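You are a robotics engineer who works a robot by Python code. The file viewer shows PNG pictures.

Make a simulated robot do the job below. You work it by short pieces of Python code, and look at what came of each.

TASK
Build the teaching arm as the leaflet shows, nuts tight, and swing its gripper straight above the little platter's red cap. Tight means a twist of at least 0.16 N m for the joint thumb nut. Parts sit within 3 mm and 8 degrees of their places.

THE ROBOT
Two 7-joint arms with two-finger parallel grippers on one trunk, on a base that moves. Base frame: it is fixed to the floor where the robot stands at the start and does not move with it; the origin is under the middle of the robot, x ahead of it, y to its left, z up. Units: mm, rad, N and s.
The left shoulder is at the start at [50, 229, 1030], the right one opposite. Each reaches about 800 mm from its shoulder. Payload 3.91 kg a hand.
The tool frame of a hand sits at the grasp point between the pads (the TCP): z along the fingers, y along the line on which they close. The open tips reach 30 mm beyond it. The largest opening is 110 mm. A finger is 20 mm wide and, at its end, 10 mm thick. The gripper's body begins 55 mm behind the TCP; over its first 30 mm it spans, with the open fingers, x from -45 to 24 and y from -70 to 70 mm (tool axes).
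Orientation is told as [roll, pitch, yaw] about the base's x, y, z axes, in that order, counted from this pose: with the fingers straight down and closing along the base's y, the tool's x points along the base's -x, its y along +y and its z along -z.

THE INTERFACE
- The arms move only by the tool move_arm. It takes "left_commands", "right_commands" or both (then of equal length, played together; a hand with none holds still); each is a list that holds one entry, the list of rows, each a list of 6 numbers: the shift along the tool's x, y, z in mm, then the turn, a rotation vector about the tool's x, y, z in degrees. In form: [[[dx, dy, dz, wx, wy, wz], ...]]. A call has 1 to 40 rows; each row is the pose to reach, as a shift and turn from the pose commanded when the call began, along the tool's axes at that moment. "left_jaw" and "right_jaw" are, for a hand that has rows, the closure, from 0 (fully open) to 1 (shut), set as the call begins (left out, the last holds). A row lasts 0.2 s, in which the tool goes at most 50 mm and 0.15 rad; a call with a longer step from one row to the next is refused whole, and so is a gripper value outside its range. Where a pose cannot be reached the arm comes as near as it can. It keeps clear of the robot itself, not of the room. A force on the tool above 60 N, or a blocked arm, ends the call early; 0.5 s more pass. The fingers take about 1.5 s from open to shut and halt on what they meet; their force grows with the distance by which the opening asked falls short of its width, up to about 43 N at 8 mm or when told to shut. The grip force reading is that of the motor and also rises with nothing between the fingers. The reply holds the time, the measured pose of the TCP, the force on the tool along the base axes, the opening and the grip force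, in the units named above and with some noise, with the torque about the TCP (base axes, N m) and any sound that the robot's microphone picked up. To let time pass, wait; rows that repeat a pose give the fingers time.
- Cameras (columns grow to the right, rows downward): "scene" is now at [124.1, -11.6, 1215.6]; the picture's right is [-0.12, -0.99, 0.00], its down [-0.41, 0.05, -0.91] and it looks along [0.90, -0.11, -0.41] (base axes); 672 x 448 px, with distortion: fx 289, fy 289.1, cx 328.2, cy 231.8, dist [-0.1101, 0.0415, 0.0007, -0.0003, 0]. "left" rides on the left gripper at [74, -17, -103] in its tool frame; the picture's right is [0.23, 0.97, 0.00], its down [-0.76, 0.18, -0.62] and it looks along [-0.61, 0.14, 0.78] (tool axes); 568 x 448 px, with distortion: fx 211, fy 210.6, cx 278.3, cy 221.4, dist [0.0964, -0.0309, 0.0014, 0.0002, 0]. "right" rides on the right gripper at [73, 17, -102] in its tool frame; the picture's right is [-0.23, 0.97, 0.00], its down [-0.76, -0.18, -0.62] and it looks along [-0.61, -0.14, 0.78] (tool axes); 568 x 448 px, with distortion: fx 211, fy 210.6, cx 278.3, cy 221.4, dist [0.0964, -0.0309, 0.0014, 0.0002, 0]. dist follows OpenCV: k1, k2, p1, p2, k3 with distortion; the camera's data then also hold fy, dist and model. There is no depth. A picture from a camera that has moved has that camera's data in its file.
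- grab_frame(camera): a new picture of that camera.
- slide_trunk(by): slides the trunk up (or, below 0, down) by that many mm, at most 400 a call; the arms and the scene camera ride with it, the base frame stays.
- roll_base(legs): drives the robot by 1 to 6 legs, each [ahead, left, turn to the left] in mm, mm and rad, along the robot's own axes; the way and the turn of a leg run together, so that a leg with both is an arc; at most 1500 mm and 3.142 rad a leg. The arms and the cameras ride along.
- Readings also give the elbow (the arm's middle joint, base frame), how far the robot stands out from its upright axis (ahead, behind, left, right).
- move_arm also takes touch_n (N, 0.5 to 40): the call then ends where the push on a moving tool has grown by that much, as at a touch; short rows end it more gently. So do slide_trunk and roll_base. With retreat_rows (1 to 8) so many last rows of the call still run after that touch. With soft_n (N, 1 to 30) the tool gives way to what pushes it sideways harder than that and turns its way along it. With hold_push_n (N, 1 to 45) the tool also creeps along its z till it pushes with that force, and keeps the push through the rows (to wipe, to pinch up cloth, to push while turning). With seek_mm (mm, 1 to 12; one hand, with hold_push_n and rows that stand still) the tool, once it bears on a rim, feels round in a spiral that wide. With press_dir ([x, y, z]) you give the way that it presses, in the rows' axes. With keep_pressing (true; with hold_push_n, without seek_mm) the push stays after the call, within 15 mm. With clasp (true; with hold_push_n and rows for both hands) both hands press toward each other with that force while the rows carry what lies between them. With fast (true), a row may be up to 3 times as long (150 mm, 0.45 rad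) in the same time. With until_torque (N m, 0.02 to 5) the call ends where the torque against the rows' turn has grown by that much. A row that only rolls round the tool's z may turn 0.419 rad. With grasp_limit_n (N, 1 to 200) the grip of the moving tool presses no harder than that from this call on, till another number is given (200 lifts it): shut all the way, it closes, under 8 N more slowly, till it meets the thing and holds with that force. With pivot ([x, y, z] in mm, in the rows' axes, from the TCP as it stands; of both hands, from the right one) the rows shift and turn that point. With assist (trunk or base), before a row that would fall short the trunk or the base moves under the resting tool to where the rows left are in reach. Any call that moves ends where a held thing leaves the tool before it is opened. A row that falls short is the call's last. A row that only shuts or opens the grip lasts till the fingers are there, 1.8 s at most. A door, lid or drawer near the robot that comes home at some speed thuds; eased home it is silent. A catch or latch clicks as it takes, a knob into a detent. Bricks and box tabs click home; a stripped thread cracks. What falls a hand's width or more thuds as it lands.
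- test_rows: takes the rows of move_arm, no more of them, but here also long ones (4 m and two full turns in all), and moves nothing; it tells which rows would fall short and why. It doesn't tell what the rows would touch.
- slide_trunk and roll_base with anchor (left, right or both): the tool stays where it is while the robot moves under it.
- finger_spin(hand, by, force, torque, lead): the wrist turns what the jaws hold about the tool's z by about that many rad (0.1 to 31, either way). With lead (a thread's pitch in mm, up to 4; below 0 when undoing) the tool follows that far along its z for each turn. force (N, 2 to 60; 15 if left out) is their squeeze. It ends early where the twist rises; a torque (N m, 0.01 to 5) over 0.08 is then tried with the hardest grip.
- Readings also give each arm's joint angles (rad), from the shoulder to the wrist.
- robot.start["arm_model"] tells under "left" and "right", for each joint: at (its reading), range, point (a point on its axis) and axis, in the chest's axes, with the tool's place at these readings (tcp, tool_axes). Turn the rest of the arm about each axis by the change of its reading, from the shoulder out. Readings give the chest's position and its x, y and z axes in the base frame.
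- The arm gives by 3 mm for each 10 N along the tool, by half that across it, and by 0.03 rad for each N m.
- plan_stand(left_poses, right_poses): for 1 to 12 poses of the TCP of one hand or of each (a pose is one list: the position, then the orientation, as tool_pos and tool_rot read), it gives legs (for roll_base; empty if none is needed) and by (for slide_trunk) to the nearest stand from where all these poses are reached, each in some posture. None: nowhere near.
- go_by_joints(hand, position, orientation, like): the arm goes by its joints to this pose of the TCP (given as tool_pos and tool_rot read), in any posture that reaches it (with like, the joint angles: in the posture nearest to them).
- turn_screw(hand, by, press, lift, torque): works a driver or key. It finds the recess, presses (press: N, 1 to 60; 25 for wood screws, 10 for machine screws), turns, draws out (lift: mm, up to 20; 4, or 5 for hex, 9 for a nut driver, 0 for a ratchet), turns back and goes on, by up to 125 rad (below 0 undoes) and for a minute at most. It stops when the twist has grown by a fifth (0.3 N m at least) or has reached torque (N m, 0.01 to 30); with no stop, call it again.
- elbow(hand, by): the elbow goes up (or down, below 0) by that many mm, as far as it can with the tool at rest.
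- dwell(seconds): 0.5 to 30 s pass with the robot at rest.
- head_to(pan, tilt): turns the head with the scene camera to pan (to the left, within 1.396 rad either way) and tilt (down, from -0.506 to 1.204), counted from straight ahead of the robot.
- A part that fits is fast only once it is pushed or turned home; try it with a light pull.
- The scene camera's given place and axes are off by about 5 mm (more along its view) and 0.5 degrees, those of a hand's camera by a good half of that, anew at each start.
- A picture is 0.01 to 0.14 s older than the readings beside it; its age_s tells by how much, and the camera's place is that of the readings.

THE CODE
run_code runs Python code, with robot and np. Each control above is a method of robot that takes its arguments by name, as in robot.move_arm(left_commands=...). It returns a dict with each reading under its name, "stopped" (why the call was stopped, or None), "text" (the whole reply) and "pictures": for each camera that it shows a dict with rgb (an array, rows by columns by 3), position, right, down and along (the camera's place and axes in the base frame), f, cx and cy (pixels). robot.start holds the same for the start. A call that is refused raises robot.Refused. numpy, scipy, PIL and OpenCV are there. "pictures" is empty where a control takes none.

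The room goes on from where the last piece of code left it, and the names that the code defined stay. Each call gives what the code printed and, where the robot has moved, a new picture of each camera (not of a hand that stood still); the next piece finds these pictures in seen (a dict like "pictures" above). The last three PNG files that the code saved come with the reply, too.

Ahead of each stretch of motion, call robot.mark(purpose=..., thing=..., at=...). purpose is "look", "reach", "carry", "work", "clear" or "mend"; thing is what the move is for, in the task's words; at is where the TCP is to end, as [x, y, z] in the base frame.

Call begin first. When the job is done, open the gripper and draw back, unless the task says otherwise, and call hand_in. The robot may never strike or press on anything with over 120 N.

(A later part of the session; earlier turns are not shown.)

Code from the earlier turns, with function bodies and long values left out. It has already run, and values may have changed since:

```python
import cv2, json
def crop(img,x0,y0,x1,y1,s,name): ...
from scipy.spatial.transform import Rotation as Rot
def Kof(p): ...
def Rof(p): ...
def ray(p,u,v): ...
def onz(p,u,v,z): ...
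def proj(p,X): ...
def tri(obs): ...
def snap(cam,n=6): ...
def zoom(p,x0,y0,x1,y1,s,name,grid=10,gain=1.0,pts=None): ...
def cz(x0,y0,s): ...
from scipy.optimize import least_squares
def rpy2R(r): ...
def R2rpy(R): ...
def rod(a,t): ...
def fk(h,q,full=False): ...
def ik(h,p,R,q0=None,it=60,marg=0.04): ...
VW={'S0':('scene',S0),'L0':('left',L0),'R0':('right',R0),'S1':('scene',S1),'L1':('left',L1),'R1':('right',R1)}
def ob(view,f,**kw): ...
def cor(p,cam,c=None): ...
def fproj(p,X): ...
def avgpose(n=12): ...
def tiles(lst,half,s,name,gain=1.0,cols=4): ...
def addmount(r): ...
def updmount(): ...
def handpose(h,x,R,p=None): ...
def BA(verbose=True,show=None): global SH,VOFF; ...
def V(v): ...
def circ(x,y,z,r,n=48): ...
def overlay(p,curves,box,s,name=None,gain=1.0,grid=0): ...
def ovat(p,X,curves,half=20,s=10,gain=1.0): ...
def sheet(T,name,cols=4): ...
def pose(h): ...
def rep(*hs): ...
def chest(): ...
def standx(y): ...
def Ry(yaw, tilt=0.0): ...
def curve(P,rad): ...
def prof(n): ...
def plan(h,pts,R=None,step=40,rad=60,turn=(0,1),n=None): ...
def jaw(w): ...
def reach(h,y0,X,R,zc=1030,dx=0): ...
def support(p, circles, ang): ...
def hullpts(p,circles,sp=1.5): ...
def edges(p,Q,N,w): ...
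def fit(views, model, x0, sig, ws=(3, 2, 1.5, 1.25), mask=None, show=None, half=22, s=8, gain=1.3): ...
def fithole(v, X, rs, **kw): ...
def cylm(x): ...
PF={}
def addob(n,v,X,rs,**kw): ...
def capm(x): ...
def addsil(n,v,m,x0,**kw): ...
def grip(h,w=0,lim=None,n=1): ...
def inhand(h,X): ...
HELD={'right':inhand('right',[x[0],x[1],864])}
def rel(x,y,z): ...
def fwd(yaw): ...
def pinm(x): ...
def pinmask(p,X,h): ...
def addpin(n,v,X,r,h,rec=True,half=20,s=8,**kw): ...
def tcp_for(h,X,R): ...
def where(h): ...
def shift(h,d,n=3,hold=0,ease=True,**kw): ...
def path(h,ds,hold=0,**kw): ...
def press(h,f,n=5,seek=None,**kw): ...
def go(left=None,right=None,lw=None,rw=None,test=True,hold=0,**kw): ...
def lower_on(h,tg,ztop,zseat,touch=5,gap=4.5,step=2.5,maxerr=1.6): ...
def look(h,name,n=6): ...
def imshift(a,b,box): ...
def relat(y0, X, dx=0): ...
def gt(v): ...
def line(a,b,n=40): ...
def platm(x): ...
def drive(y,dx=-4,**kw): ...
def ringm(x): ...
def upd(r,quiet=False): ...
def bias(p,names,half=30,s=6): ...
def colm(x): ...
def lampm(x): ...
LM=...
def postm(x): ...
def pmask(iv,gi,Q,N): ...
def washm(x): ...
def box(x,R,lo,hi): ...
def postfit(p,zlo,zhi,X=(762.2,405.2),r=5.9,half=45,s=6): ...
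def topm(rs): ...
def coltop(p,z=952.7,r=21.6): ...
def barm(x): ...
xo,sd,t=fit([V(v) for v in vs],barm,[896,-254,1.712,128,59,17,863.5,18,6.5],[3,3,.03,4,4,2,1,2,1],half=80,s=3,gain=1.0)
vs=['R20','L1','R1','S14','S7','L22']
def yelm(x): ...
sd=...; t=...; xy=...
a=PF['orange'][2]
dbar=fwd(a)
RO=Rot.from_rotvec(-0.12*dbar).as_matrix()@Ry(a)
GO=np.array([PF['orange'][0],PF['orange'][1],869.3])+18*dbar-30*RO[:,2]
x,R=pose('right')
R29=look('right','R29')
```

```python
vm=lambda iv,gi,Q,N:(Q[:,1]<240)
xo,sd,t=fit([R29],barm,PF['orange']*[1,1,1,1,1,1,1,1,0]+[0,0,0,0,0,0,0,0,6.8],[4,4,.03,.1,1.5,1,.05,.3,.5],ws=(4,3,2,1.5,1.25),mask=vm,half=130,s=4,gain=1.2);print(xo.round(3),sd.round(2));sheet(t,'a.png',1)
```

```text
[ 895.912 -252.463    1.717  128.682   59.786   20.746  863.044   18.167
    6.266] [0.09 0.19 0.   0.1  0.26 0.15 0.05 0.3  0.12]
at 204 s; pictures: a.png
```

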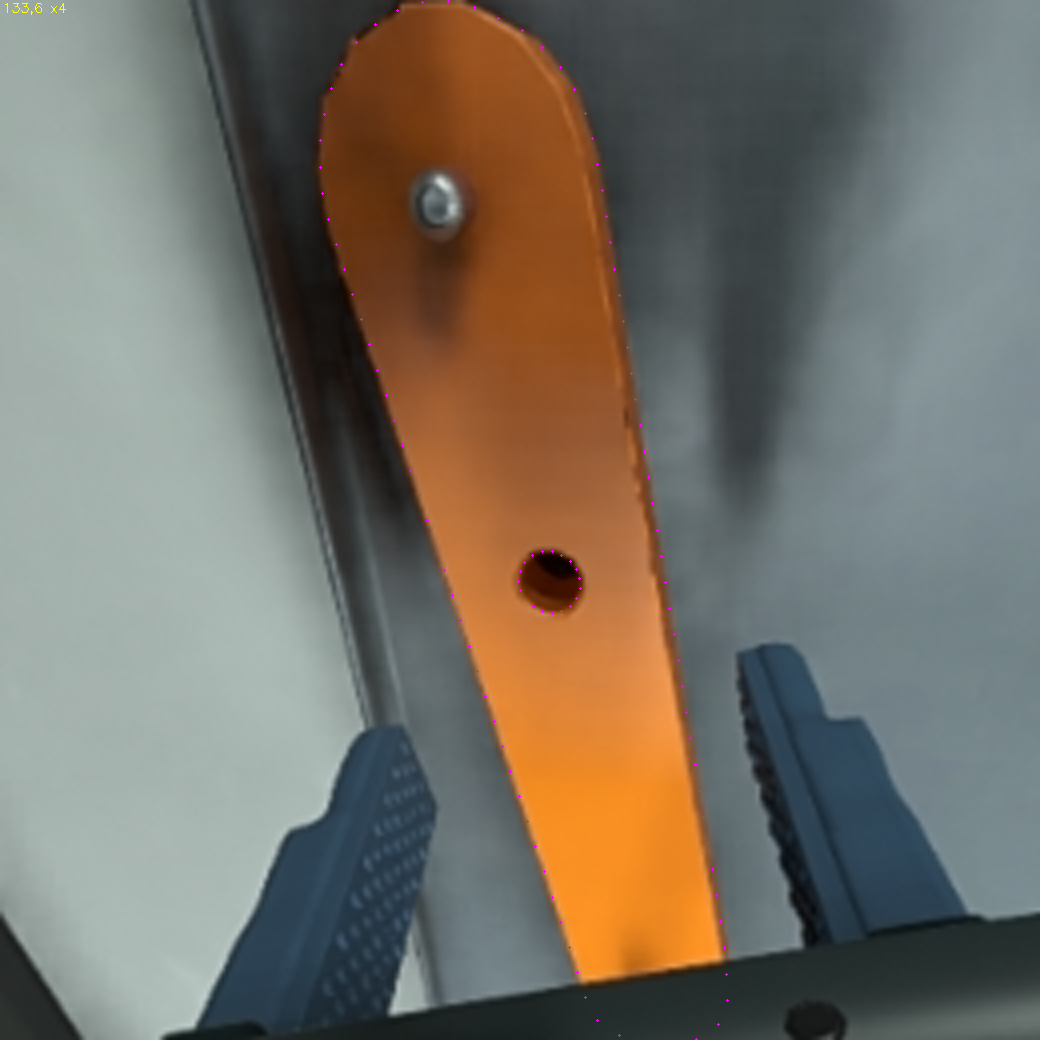

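```python
dbar=fwd(xo[2]);GO=np.array([xo[0],xo[1],869.8])+17*dbar-30*RO[:,2]+[0.8,0,0]
r=go(right=dict(pts=[GO],step=10),rw=55,touch_n=4)
grip('right',0,43)
R30=look('right','R30')
zoom(R30,180,0,380,260,4,'a.png',20,gain=1.3)
```

```text
R [891.8, -238.3, 901.3] [-0.118, 0.001, 1.721] F [-0.1, 0.2, 0.4] T [-0.01, -0.02, -0.02] w 55.0 g 0.2 q [1.7, 0.21, -2.16, 0.53, -1.02, 1.29, 1.61] t 206.3
R [891.8, -238.3, 901.4] [-0.118, 0.001, 1.724] F [-1.4, -1.4, 1.8] T [0.01, 0.03, -0.02] w 43.0 g 42.7 q [1.7, 0.21, -2.16, 0.54, -1.02, 1.29, 1.61] t 207.4
at 207 s; pictures: scene, right, a.png
```

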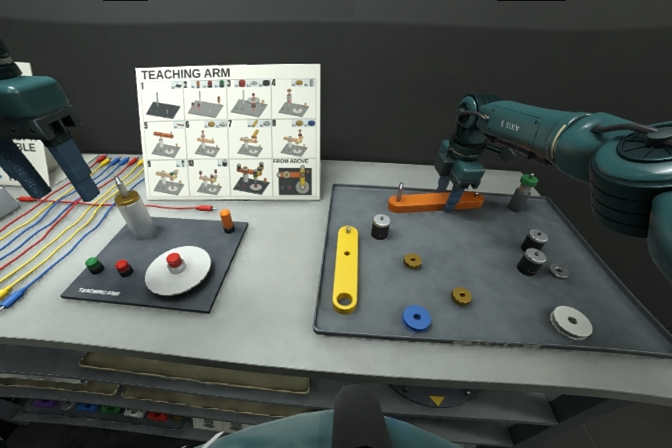

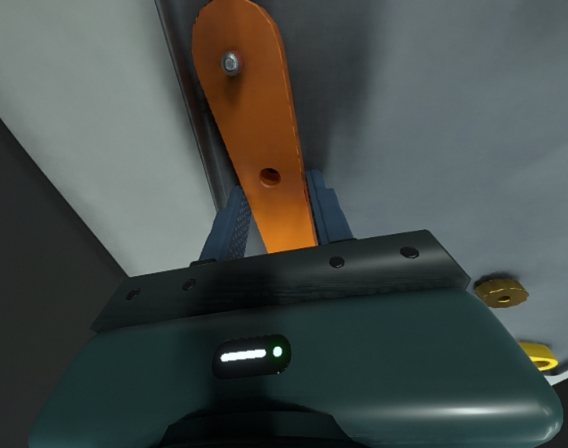

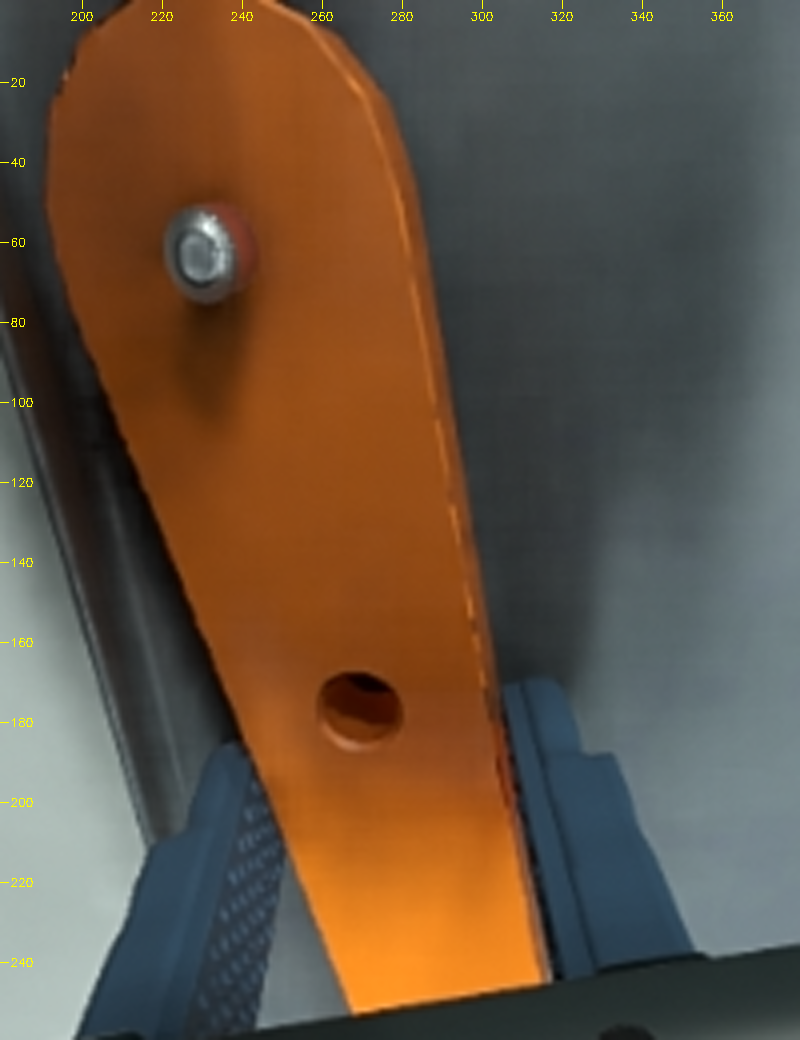

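```python
POST=np.array([762.1,405.2]);SHAFT=np.array([655.3,279.7]);L1_,L2_=128.7,99.5
dd=SHAFT-POST;D=np.linalg.norm(dd);A1=np.arctan2(dd[1],dd[0])+np.arccos((L1_**2+D**2-L2_**2)/(2*L1_*D));print('orange direction',A1,'stud at',POST+L1_*fwd(A1)[:2])
HELD['right']=np.array([15.,0,37.5])
Rr=Ry(A1);p=tcp_for('right',[*POST,1045],Rr)
robot.mark(purpose='carry',thing='orange link',at=(p-[0,0,84]).round().tolist())
xr,_=pose('right')
go(right=dict(pts=[xr+[-14,0,130],relat(350,p,-4)],R=Rr,turn=(0.13,1)))
drive(350);print(where('right'))
R31=look('right','R31');S31=look('scene','S31');L31=look('left','L31');gt('R31')
```

```text
orange direction -1.6278976123087743 stud at [754.75505751 276.70975983]
R [747.8, 50.7, 1081.1] [-0.001, 0.002, -1.635] F [0.5, 0.9, -3.1] T [0.05, -0.02, 0.01] w 43.0 g 42.9 q [2.02, -0.13, -1.77, 0.84, -1.07, 1.68, -0.6] t 213.3
    right part at [ 748.7   65.7 1043.6]
base [248.7, 358.3, 1099.1] [0.9989, -0.0478, -0.0002]
[ 763.85987166  412.04442656 1043.23009373]
R31 given-tool [1.6 2.9 0.3] [ 0.3 -0.9 -1.7]
at 217 s; pictures: scene, right, left
```

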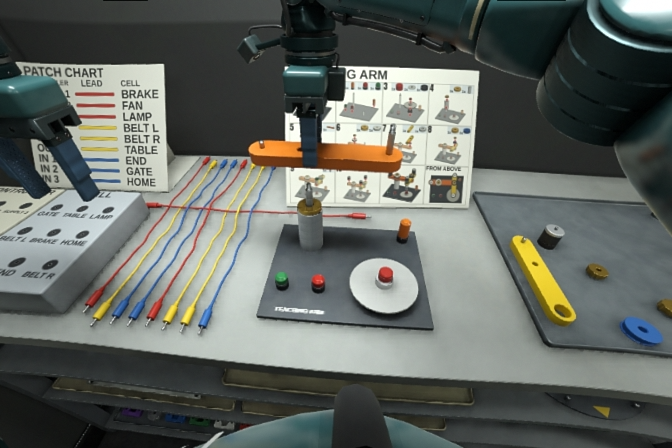

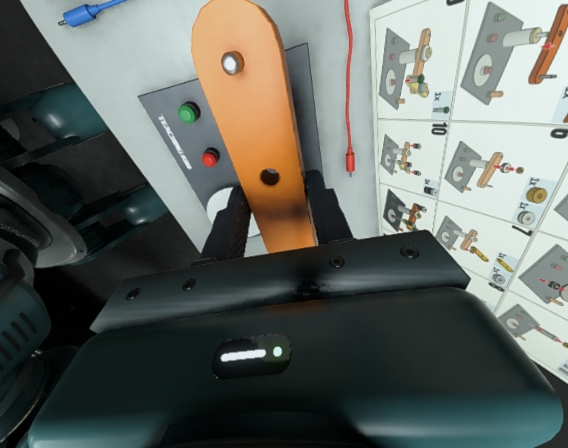

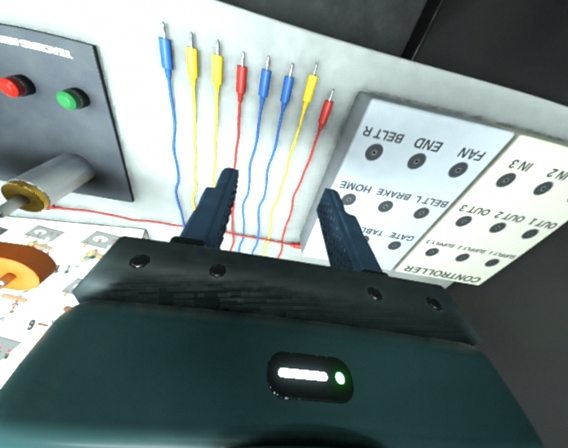

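```python
def inobj(p,t,R):
    q={k:v for k,v in p.items()};q['position']=R.T@(p['position']-t)
    for k in ('right','down','along'):q[k]=R.T@p[k]
    return q
def fit6(views,groups,t0,R0,sig=(4,4,4,.1,.1,.05),ws=(4,3,2,1.5,1.25),mask=None,half=130,s=4,gain=1.2,voff=0.0):
    nv=len(views);x=np.zeros(6+3*nv);sg=np.r_[sig,[1e-3]*3,[max(voff,1e-3)]*(3*nv-3)];PP=[np.vstack([circ(*c,n=72) for c in g]) for g in groups]
    for p in views: edges(p,np.array([[9.,9]]),np.array([[1.,0]]),1)
    P=lambda x,i=0:(t0+R0@x[:3]+x[6+3*i:9+3*i],R0@Rot.from_rotvec(x[3:6]).as_matrix())
    for w in ws:
        E=[]
        for iv,p in enumerate(views):
            q=inobj(p,*P(x,iv))
            for gi,g in enumerate(groups):
                Q,N=hullpts(q,g);e,wt=edges(p,Q,N,w)
                if mask is not None: wt=wt*mask(iv,gi,Q,N)
                E.append((iv,gi,e,N,wt))
        def res(x):
            out=[x/sg];qs=[inobj(p,*P(x,i)) for i,p in enumerate(views)]
            for iv,gi,e,N,wt in E:
                d=((N@fproj(qs[iv],PP[gi]).T).max(1)-(N*e).sum(1))/.4;out.append(wt*np.sign(d)*np.sqrt(2*np.log1p(d*d/2))*.6)
            return np.concatenate(out)
        sol=least_squares(res,x,x_scale=np.minimum(sg,1),max_nfev=25);x=sol.x
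    sd=np.sqrt(np.diag(np.linalg.inv(sol.jac.T@sol.jac)));T=[]
    for iv,p in enumerate(views):
        q=inobj(p,*P(x,iv));Qs=np.vstack([hullpts(q,g,2.5)[0] for g in groups]);Qs=Qs[(Qs[:,0]>0)&(Qs[:,1]>0)&(Qs[:,0]<p['rgb'].shape[1])&(Qs[:,1]<448)]
        u,v=((Qs.min(0)+Qs.max(0))/2).astype(int);u=int(np.clip(u,half-99,p['rgb'].shape[1]-half+99));v=int(np.clip(v,half-99,448-half+99))
        c=overlay(p,[],(u-half,v-half,u+half,v+half),s,gain=gain)
        for a,b in Qs: cv2.circle(c,(int(round((a-u+half+.5)*s)),int(round((b-v+half+.5)*s))),1,(255,0,255),-1)
        T.append(c)
    return (*P(x),sd[:6],T,x[6:])
def orgroups(r=21.0,h=18.0,stud=True):
    g=barm([0,0,0,128.7,60,r,0,h,6.4])+[[(-60,0,h,3.9),(-60,0,h+8.8,3.9),(-60,0,h+10,2.7)],[(-60,0,h+10,2.0)]]
    return g+([[(128.7,0,h,4.9),(128.7,0,h+33,4.9),(128.7,0,h+45,3.5)]] if stud else [])
Rb=Rot.from_euler('z',xo[2]).as_matrix();T=[]
for v in ('R29','R30'):
    t,R,sd,tt,_=fit6([V(v)],orgroups(stud=False),np.array([xo[0],xo[1],863.]),Rb,mask=vm,s=3);T+=tt;print(v,t.round(1),Rot.from_matrix(R).as_euler('xyz').round(3),sd.round(3))
x30,R30_=VW['R30'][1]['tool'];tin,Rin=R30_.T@(t-x30),R30_.T@R
x,R=pose('right');t1,R1_=x+R@tin,R@Rin
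t,Ro,sd,tt,vo=fit6([R31,S31],orgroups(),t1,R1_,mask=lambda iv,gi,Q,N:((Q[:,1]<240)&(gi<4)) if iv==0 else np.full(len(Q),gi!=3),s=3,voff=2);T+=tt
print('now',t.round(1),Rot.from_matrix(Ro).as_euler('xyz').round(3),sd.round(3),vo.round(1));sheet(T,'a.png',2)
```

```text
R29 [ 896.9 -252.3  861.6] [-0.058  0.035  1.702] [0.152 0.158 0.374 0.007 0.008 0.002]
R30 [ 898.4 -254.1  864.1] [-0.049  0.027  1.713] [0.121 0.137 0.261 0.005 0.005 0.002]
now [ 764.8  413.2 1043.7] [ 0.13   0.002 -1.631] [0.051 0.105 0.225 0.006 0.001 0.001] [ 0.   0.  -0.  -0.9 -0.4  1.9]
at 217 s; pictures: a.png
```

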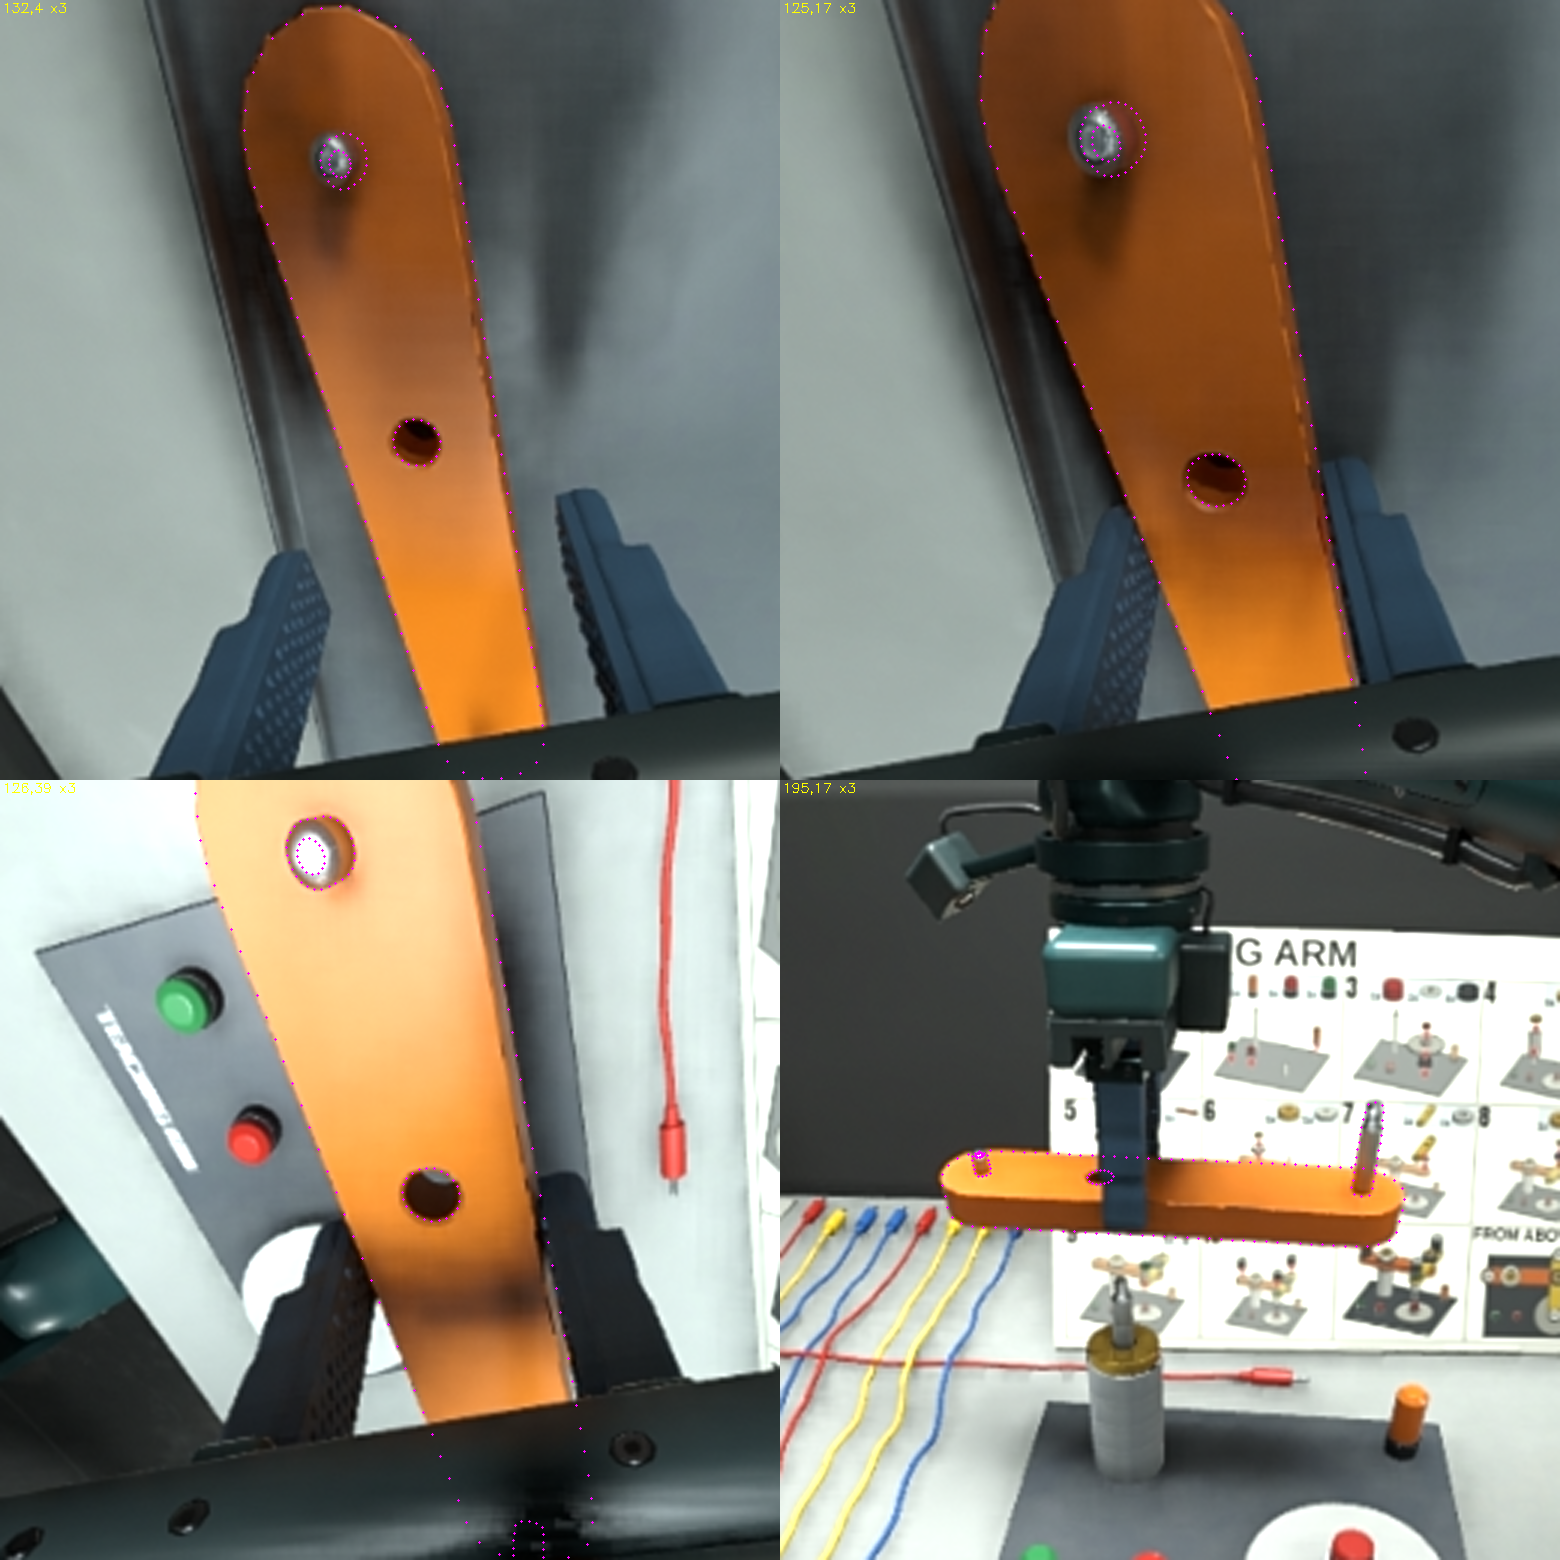

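```python
x,R=pose('right');Ro2=Rot.from_euler('xyz',[0.12,0.002,-1.631]).as_matrix()
HELD['right']=R.T@(t-x);Rin=R.T@Ro2;print(HELD)
RT=Rot.from_euler('z',A1).as_matrix()@Rin.T
T=bias(R31,['red','green'],half=30,s=6)
go(right=dict(pts=[tcp_for('right',[*POST,1013],RT)],R=RT,step=10))
R32=look('right','R32');S32=look('scene','S32');gt('R32');L32=look('left','L32')
T+=bias(R32,['red','green'],half=30,s=6);sheet(T,'a.png',4)
x,R=pose('right');print('level',Rot.from_matrix(R@Rin).as_euler('xyz').round(3))
t2,Ro,sd,tt,vo=fit6([S32],orgroups(),where('right'),R@Rin,sig=(3,.3,3,.002,.01,.002),mask=lambda iv,gi,Q,N:np.full(len(Q),gi!=3),s=6,half=100);print('scene: link',t2.round(1),sd.round(2))
xq,t1=postfit(S32,960,990,half=100,s=6);sheet([tt[0],t1],'b.png',2)
```

```text
{'right': array([16.25423768,  0.90793767, 37.06600315]), 'left': None}
  red [-0.8 -0.5] [0.3 0.2]
  green [-0.9 -0.4] [0.2 0.2]
R [764.3, 389.7, 1049.5] [-0.118, 0.001, -1.637] F [-0.5, 0.0, -3.2] T [0.01, 0.0, 0.02] w 43.0 g 42.5 q [1.94, -0.14, -1.78, 0.77, -1.04, 1.73, -0.65] t 218.6
    right part at [ 761.9  406.2 1012.6]
R32 given-tool [ 1.3  3.2 -0.5] [-0.3  1.  -0.9]
  red [ 0.  -0.3] [0.3 0.2]
  green [ 0.1 -0.2] [0.2 0.1]
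level [ 0.003  0.002 -1.631]
scene: link [ 761.8  406.  1014. ] [0.17 0.28 0.23 0.   0.   0.  ]
post [761.7 404.9   5.9] [1.04 0.31 0.13]
at 219 s; pictures: scene, right, a.png
```

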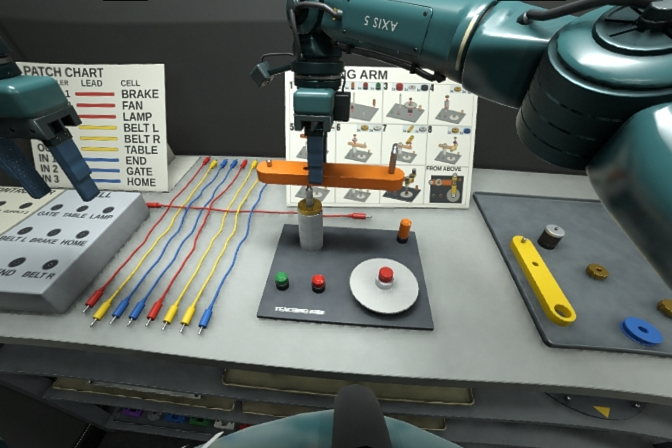

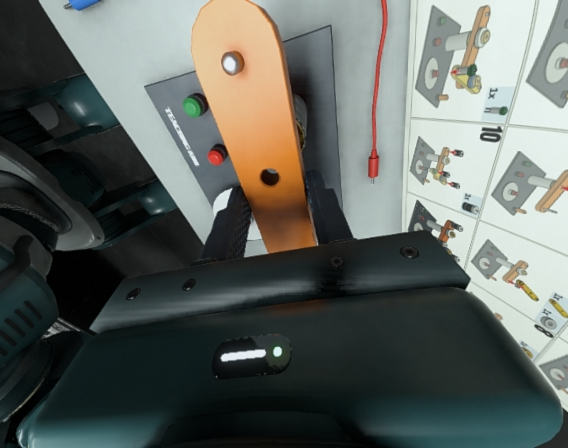

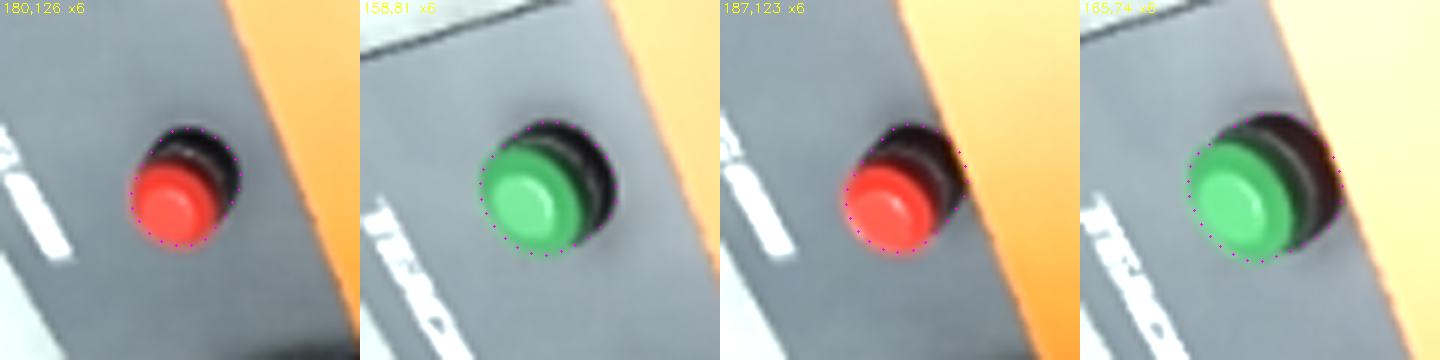

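```python
w=where('right');e=np.array([762.1-w[0],405.2-w[1],0])*0.8
r=path('right',[e+[0,0,-z] for z in np.arange(2,w[2]-960+6,3.2)],touch_n=7,soft_n=2)
```

```text
!! stopped in row 9 (right hand): the force on the tool changed by as much as was asked; the commanded pose now lies on the row's line, as far along as the tool got []
R [763.0, 388.3, 1028.6] [-0.122, -0.004, -1.637] F [-2.9, -2.3, -3.0] T [0.0, 0.16, 0.08] w 42.9 g 42.4 q [1.9, -0.13, -1.78, 0.82, -1.06, 1.7, -0.63] t 220.8
   part at [760.5 404.6 991.6]
at 221 s; pictures: scene, right
```

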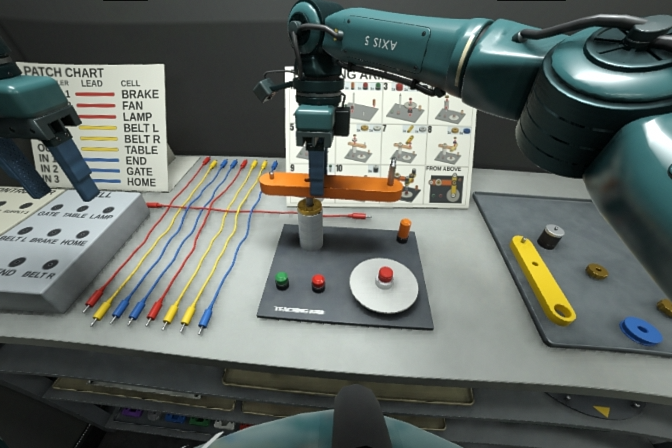

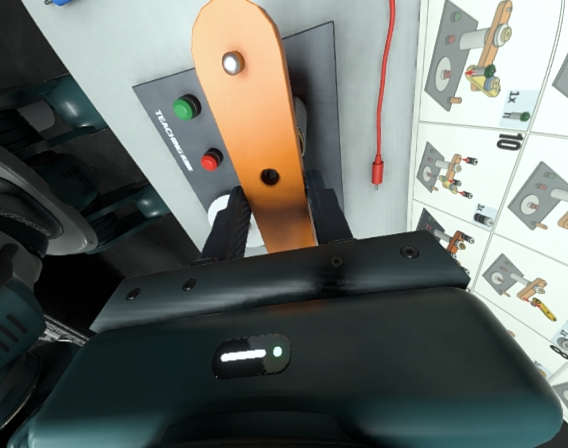

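```python
w=where('right');e=np.array([-0.9,-0.7,0])
r=path('right',[e+[0,0,-0.3]]+[e+[0,0,-z] for z in np.arange(2.5,w[2]-960+6,3.0)],touch_n=9,soft_n=2)
```

```text
!! stopped in row 13 (right hand): the force on the tool changed by as much as was asked; the commanded pose now lies on the row's line, as far along as the tool got []
R [763.1, 389.0, 1000.5] [-0.118, 0.001, -1.633] F [-3.4, -2.1, -0.2] T [0.06, -0.03, 0.05] w 42.9 g 42.1 q [1.86, -0.1, -1.8, 0.87, -1.08, 1.63, -0.61] t 224.0
   part at [760.7 405.5 963.6]
at 224 s; pictures: scene, right
```

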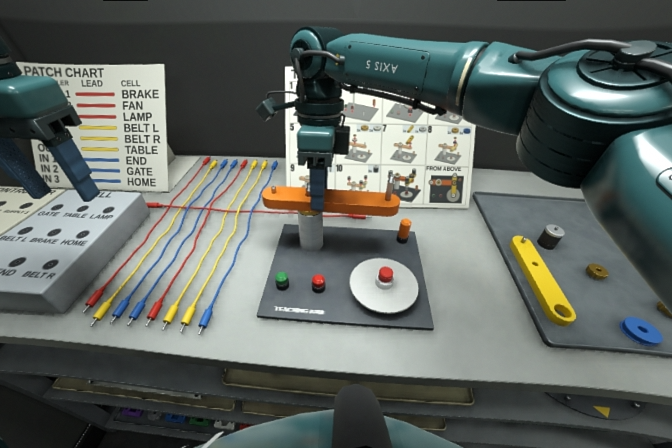

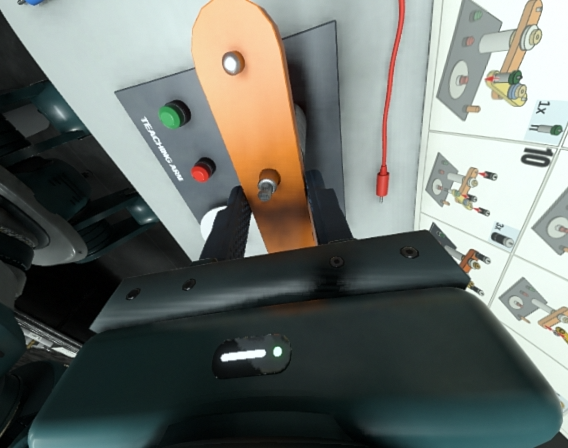

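```python
R33=look('right','R33');S33=look('scene','S33');L33=look('left','L33')
x,R=pose('right');c=where('right')
a=ovat(L33,[762,405,965],[],half=50,s=7);b=ovat(S33,[762,405,965],[],half=25,s=14)
cc=ovat(R33,[762,405,990],[circ(c[0],c[1],c[2]+18,6.4),circ(c[0],c[1],992,5.9),circ(c[0],c[1],1004,3)],half=25,s=14)
sheet([a,b,cc],'a.png',3)
for z in (869,):
    for n in ('red','green'):
        m,x0=LM[n];xx,sd,t=fit([R33],m,x0,[.01,.01,4,.1,.1]);print(n,'z',xx.round(1))
t2,Ro,sd,tt,vo=fit6([S33],orgroups(),c,R@Rin,sig=(.1,.1,4,.002,.02,.002),mask=lambda iv,gi,Q,N:np.full(len(Q),gi!=3),s=6,half=100);print('scene: link',t2.round(1),sd.round(2),Rot.from_matrix(Ro).as_euler('xyz').round(3))
xw,sd,t=fit([V('S31')],washm,[762,405,953,21,6],[.1,2,4,.1,.2],half=25,s=10,mask=lambda iv,gi,Q,N:N[:,1]<0.3);print('scene: washer',xw.round(1))
```

```text
red z [655.4 384.8 870.5  10.9  28. ]
green z [658.3 444.6 871.2  10.9  28. ]
scene: link [760.6 405.4 964.7] [0.09 0.1  0.19 0.   0.   0.  ] [ 0.003  0.013 -1.627]
scene: washer [762.  405.3 954.4  21.    6. ]
at 224 s; pictures: none, as the robot has not moved
```

```python
sheet([a,b],'a.png',2);sheet([cc],'b.png',1)
```

```text
at 224 s; pictures: a.png, b.png
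```

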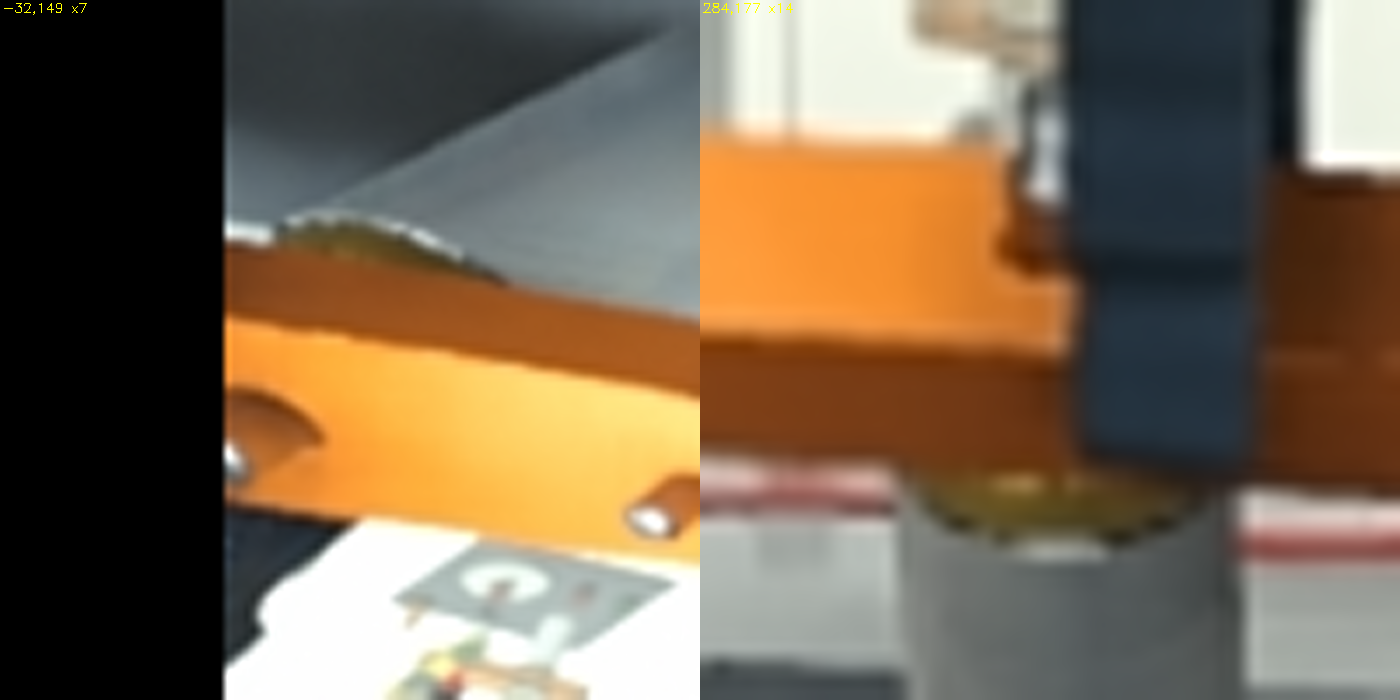

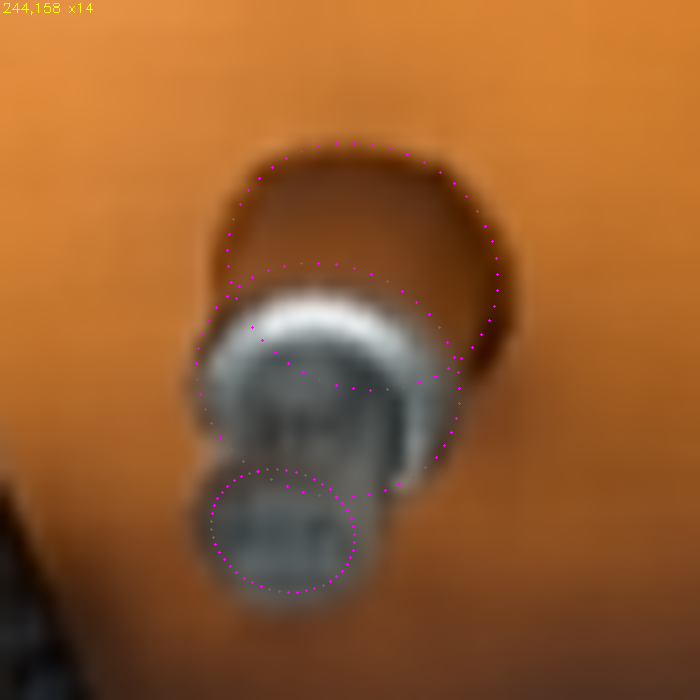

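```python
robot.mark(purpose='work',thing='orange link',at=[763,389,998])
r=press('right',10,n=5,soft_n=2)
S34=look('scene','S34');R34=look('right','R34');c=where('right')
b=ovat(S34,[762,405,965],[],half=25,s=14);cc=ovat(R34,[762,405,990],[circ(c[0],c[1],c[2]+18,6.4),circ(c[0],c[1],c[2]+29,5.9),circ(c[0],c[1],c[2]+42,3)],half=25,s=14);sheet([b,cc],'a.png',2)
```

```text
R [762.9, 388.9, 1000.3] [-0.113, 0.004, -1.637] F [-1.2, -1.0, 5.8] T [0.05, -0.04, 0.01] w 42.9 g 41.7 q [1.86, -0.1, -1.8, 0.88, -1.09, 1.63, -0.6] t 225.2
   part at [760.7 405.5 963.4]
at 225 s; pictures: scene, a.png
```

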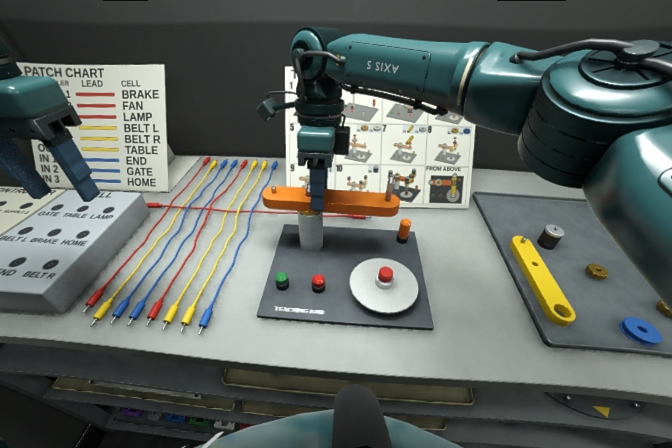

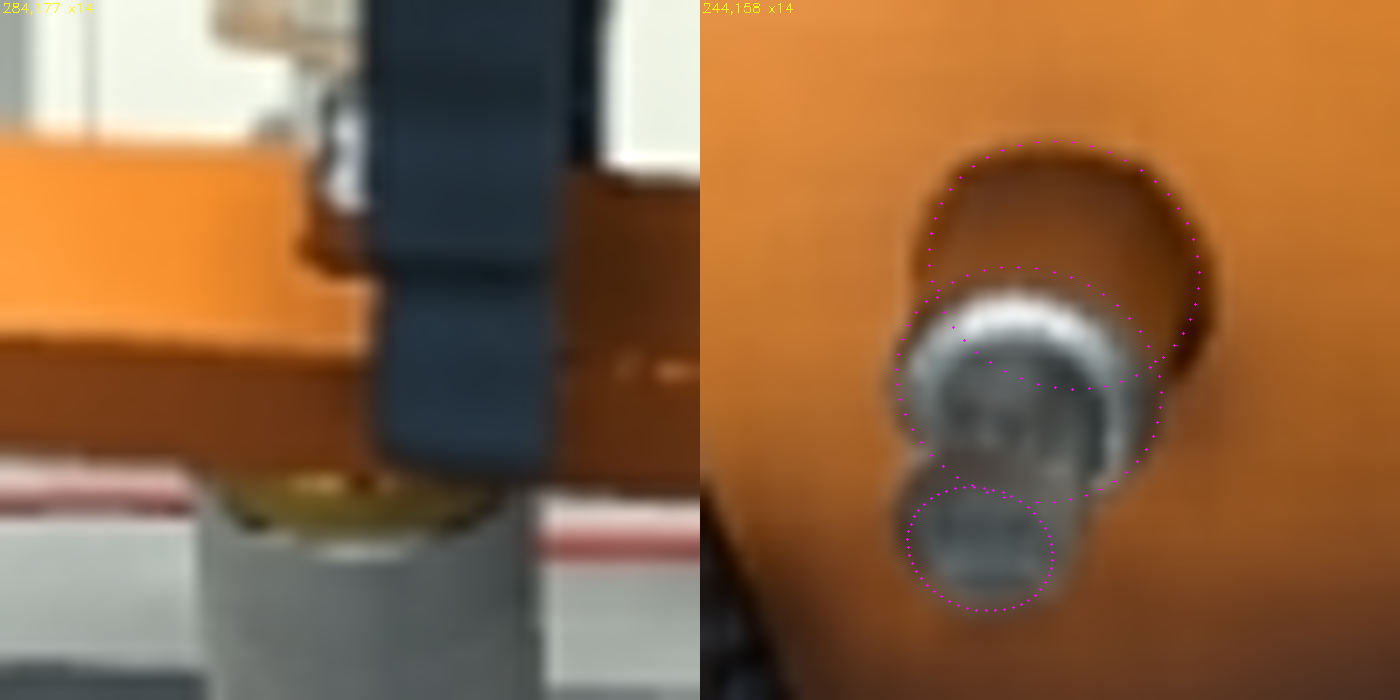

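```python
robot.mark(purpose='clear',thing='orange link',at=[763,389,1085])
upd(robot.move_arm(right_commands=[[[0,0,-2.5,0,0,0]]*4],right_jaw=jaw(60)));rep('right');HELD['right']=None
x,R=pose('right')
robot.mark(purpose='reach',thing='white pulley and brass thumb nut',at=[585,-361,895])
go(right=dict(pts=[x+[0,0,110],x+[-60,-100,105],relat(-45,[585,-360.6,1040],-4)],R=Ry(-0.05),turn=(0.2,1),rad=45))
S35=look('scene','S35')
drive(-45)
go(right=dict(pts=[[585,-360.6,935]],R=Ry(-0.05)),left=dict(pts=[[680,-40,1060],[705.3,-127.8,990],[705.3,-127.8,935]],R=Ry(-0.05)),rw=68,lw=46)
R36=look('right','R36');L36=look('left','L36');S36=look('scene','S36')
xw,sd,t=fit([R36],topm(0),[585,-360.6,873.5,27.2,6.3],[4,4,.05,.3,.3],half=50,s=6);print('white',xw.round(1))
xn,sd,t2=fit([L36],topm(0),[705.3,-127.8,875.5,15.4,3.6],[4,4,.05,.3,.3],half=30,s=10);print('nut',xn.round(1));sheet(t+t2,'a.png',2)
```

```text
R [763.6, 389.9, 996.6] [-0.122, 0.003, -1.637] F [0.7, 0.1, 0.2] T [-0.02, 0.0, -0.02] w 59.8 g 0.0 q [1.86, -0.1, -1.8, 0.87, -1.09, 1.63, -0.61] t 226.0
R [605.9, 38.7, 1041.7] [-0.005, -0.005, -0.048] F [0.6, 0.0, -0.2] T [0.03, 0.0, -0.01] w 59.8 g 0.1 q [1.95, 1.2, -1.56, 2.04, -1.28, 1.83, -2.27] t 229.8
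base [227.8, -47.1, 1100.4] [0.9981, -0.061, 0.0]
L [706.4, -127.7, 937.2] [-0.002, 0.003, -0.054] F [-0.7, -0.7, 0.3] T [-0.01, 0.01, -0.01] w 46.4 g 0.1 q [1.86, 0.01, -1.9, 1.26, -1.19, 1.36, -1.96] t 237.3
R [585.1, -359.1, 936.4] [-0.004, -0.005, -0.053] F [0.1, 0.5, 0.1] T [-0.01, 0.02, 0.0] w 67.9 g 0.0 q [1.73, 1.22, -1.66, 2.13, -1.5, 1.6, -2.24] t 237.3
white [ 585.7 -360.5  873.5   27.1    6.4]
nut [ 706.3 -127.3  875.5   15.6    3.9]
at 237 s; pictures: scene, right, left, a.png
```

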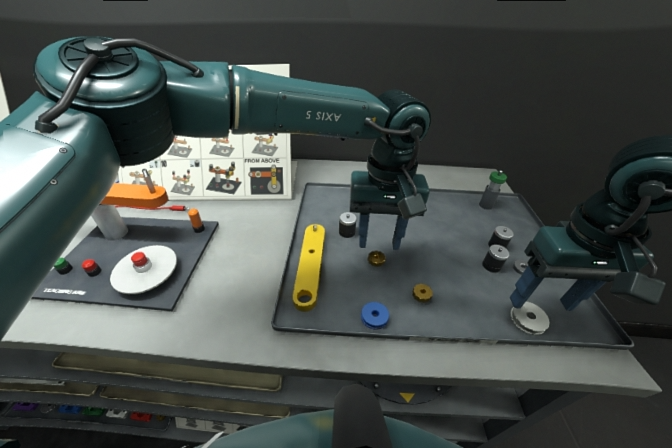

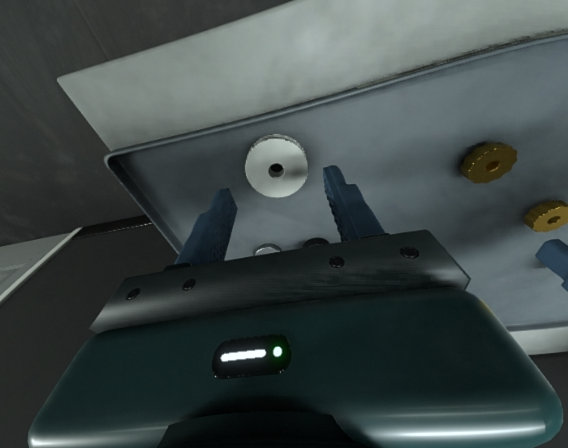

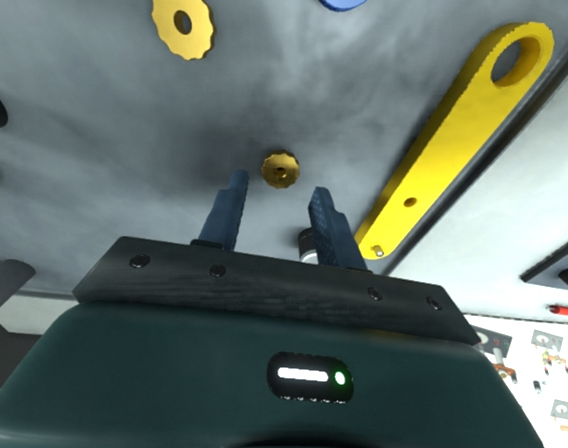

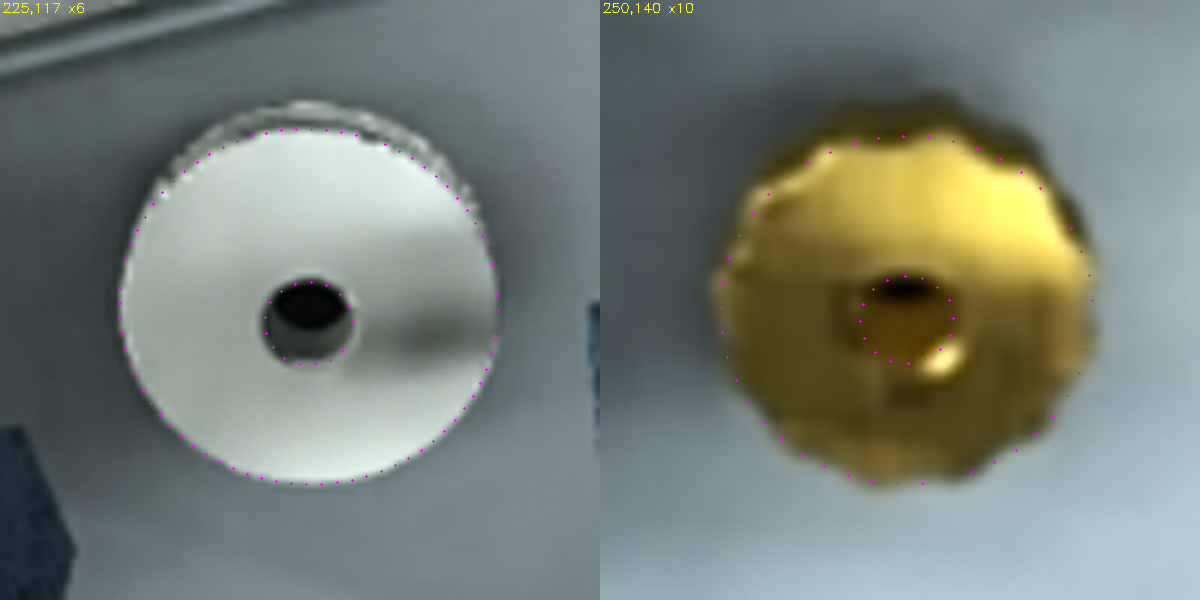

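```python
el=pose('left')[0]-[705.3,-127.8,935];er=pose('right')[0]-[585,-360.6,935]
go(right=dict(pts=[np.array([xw[0],xw[1],898])+0.4*er],step=15),left=dict(pts=[np.array([xn[0],xn[1],896.5])+0.4*el],step=15))
R37=look('right','R37');L37=look('left','L37')
xw,sd,t=fit([R37],topm(0),xw,[4,4,3,.02,.3],half=50,s=6);print('white',xw.round(1),inhand('right',xw[:3]).round(1))
xn,sd,t2=fit([L37],topm(0),xn,[4,4,.05,.3,.3],half=30,s=10);print('nut',xn.round(1),inhand('left',xn[:3]).round(1));sheet(t+t2,'a.png',2)
x,sd,t=fit([L37,L36,V('L18'),V('L23'),V('R26'),V('R25')],washm,[705.5,-127.8,863.5,16,12],[3,3,2,.5,2],half=42,s=5);print('nut size',x.round(1),sd.round(1));sheet(t,'b.png',3)
```

```text
L [704.5, -127.0, 895.4] [-0.002, 0.003, -0.054] F [0.5, -0.5, -0.1] T [0.0, 0.0, -0.03] w 46.4 g 0.0 q [1.79, 0.0, -1.94, 1.27, -1.24, 1.3, -1.95] t 238.8
R [584.7, -360.1, 896.1] [-0.004, -0.005, -0.053] F [0.0, 0.0, -0.1] T [0.0, -0.01, 0.01] w 67.9 g 0.0 q [1.67, 1.22, -1.73, 2.13, -1.58, 1.5, -2.24] t 238.8
white [ 583.9 -362.   872.8   27.1    6.5] [ 0.8 -1.8 23.4]
nut [ 704.1 -127.5  875.5   15.6    4.2] [ 0.3 -0.5 19.9]
nut size [ 705.2 -127.5  863.7   15.3   13.8] [0.1 0.1 0.1 0.1 0.2]
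at 239 s; pictures: scene, right, left, a.png, b.png
```

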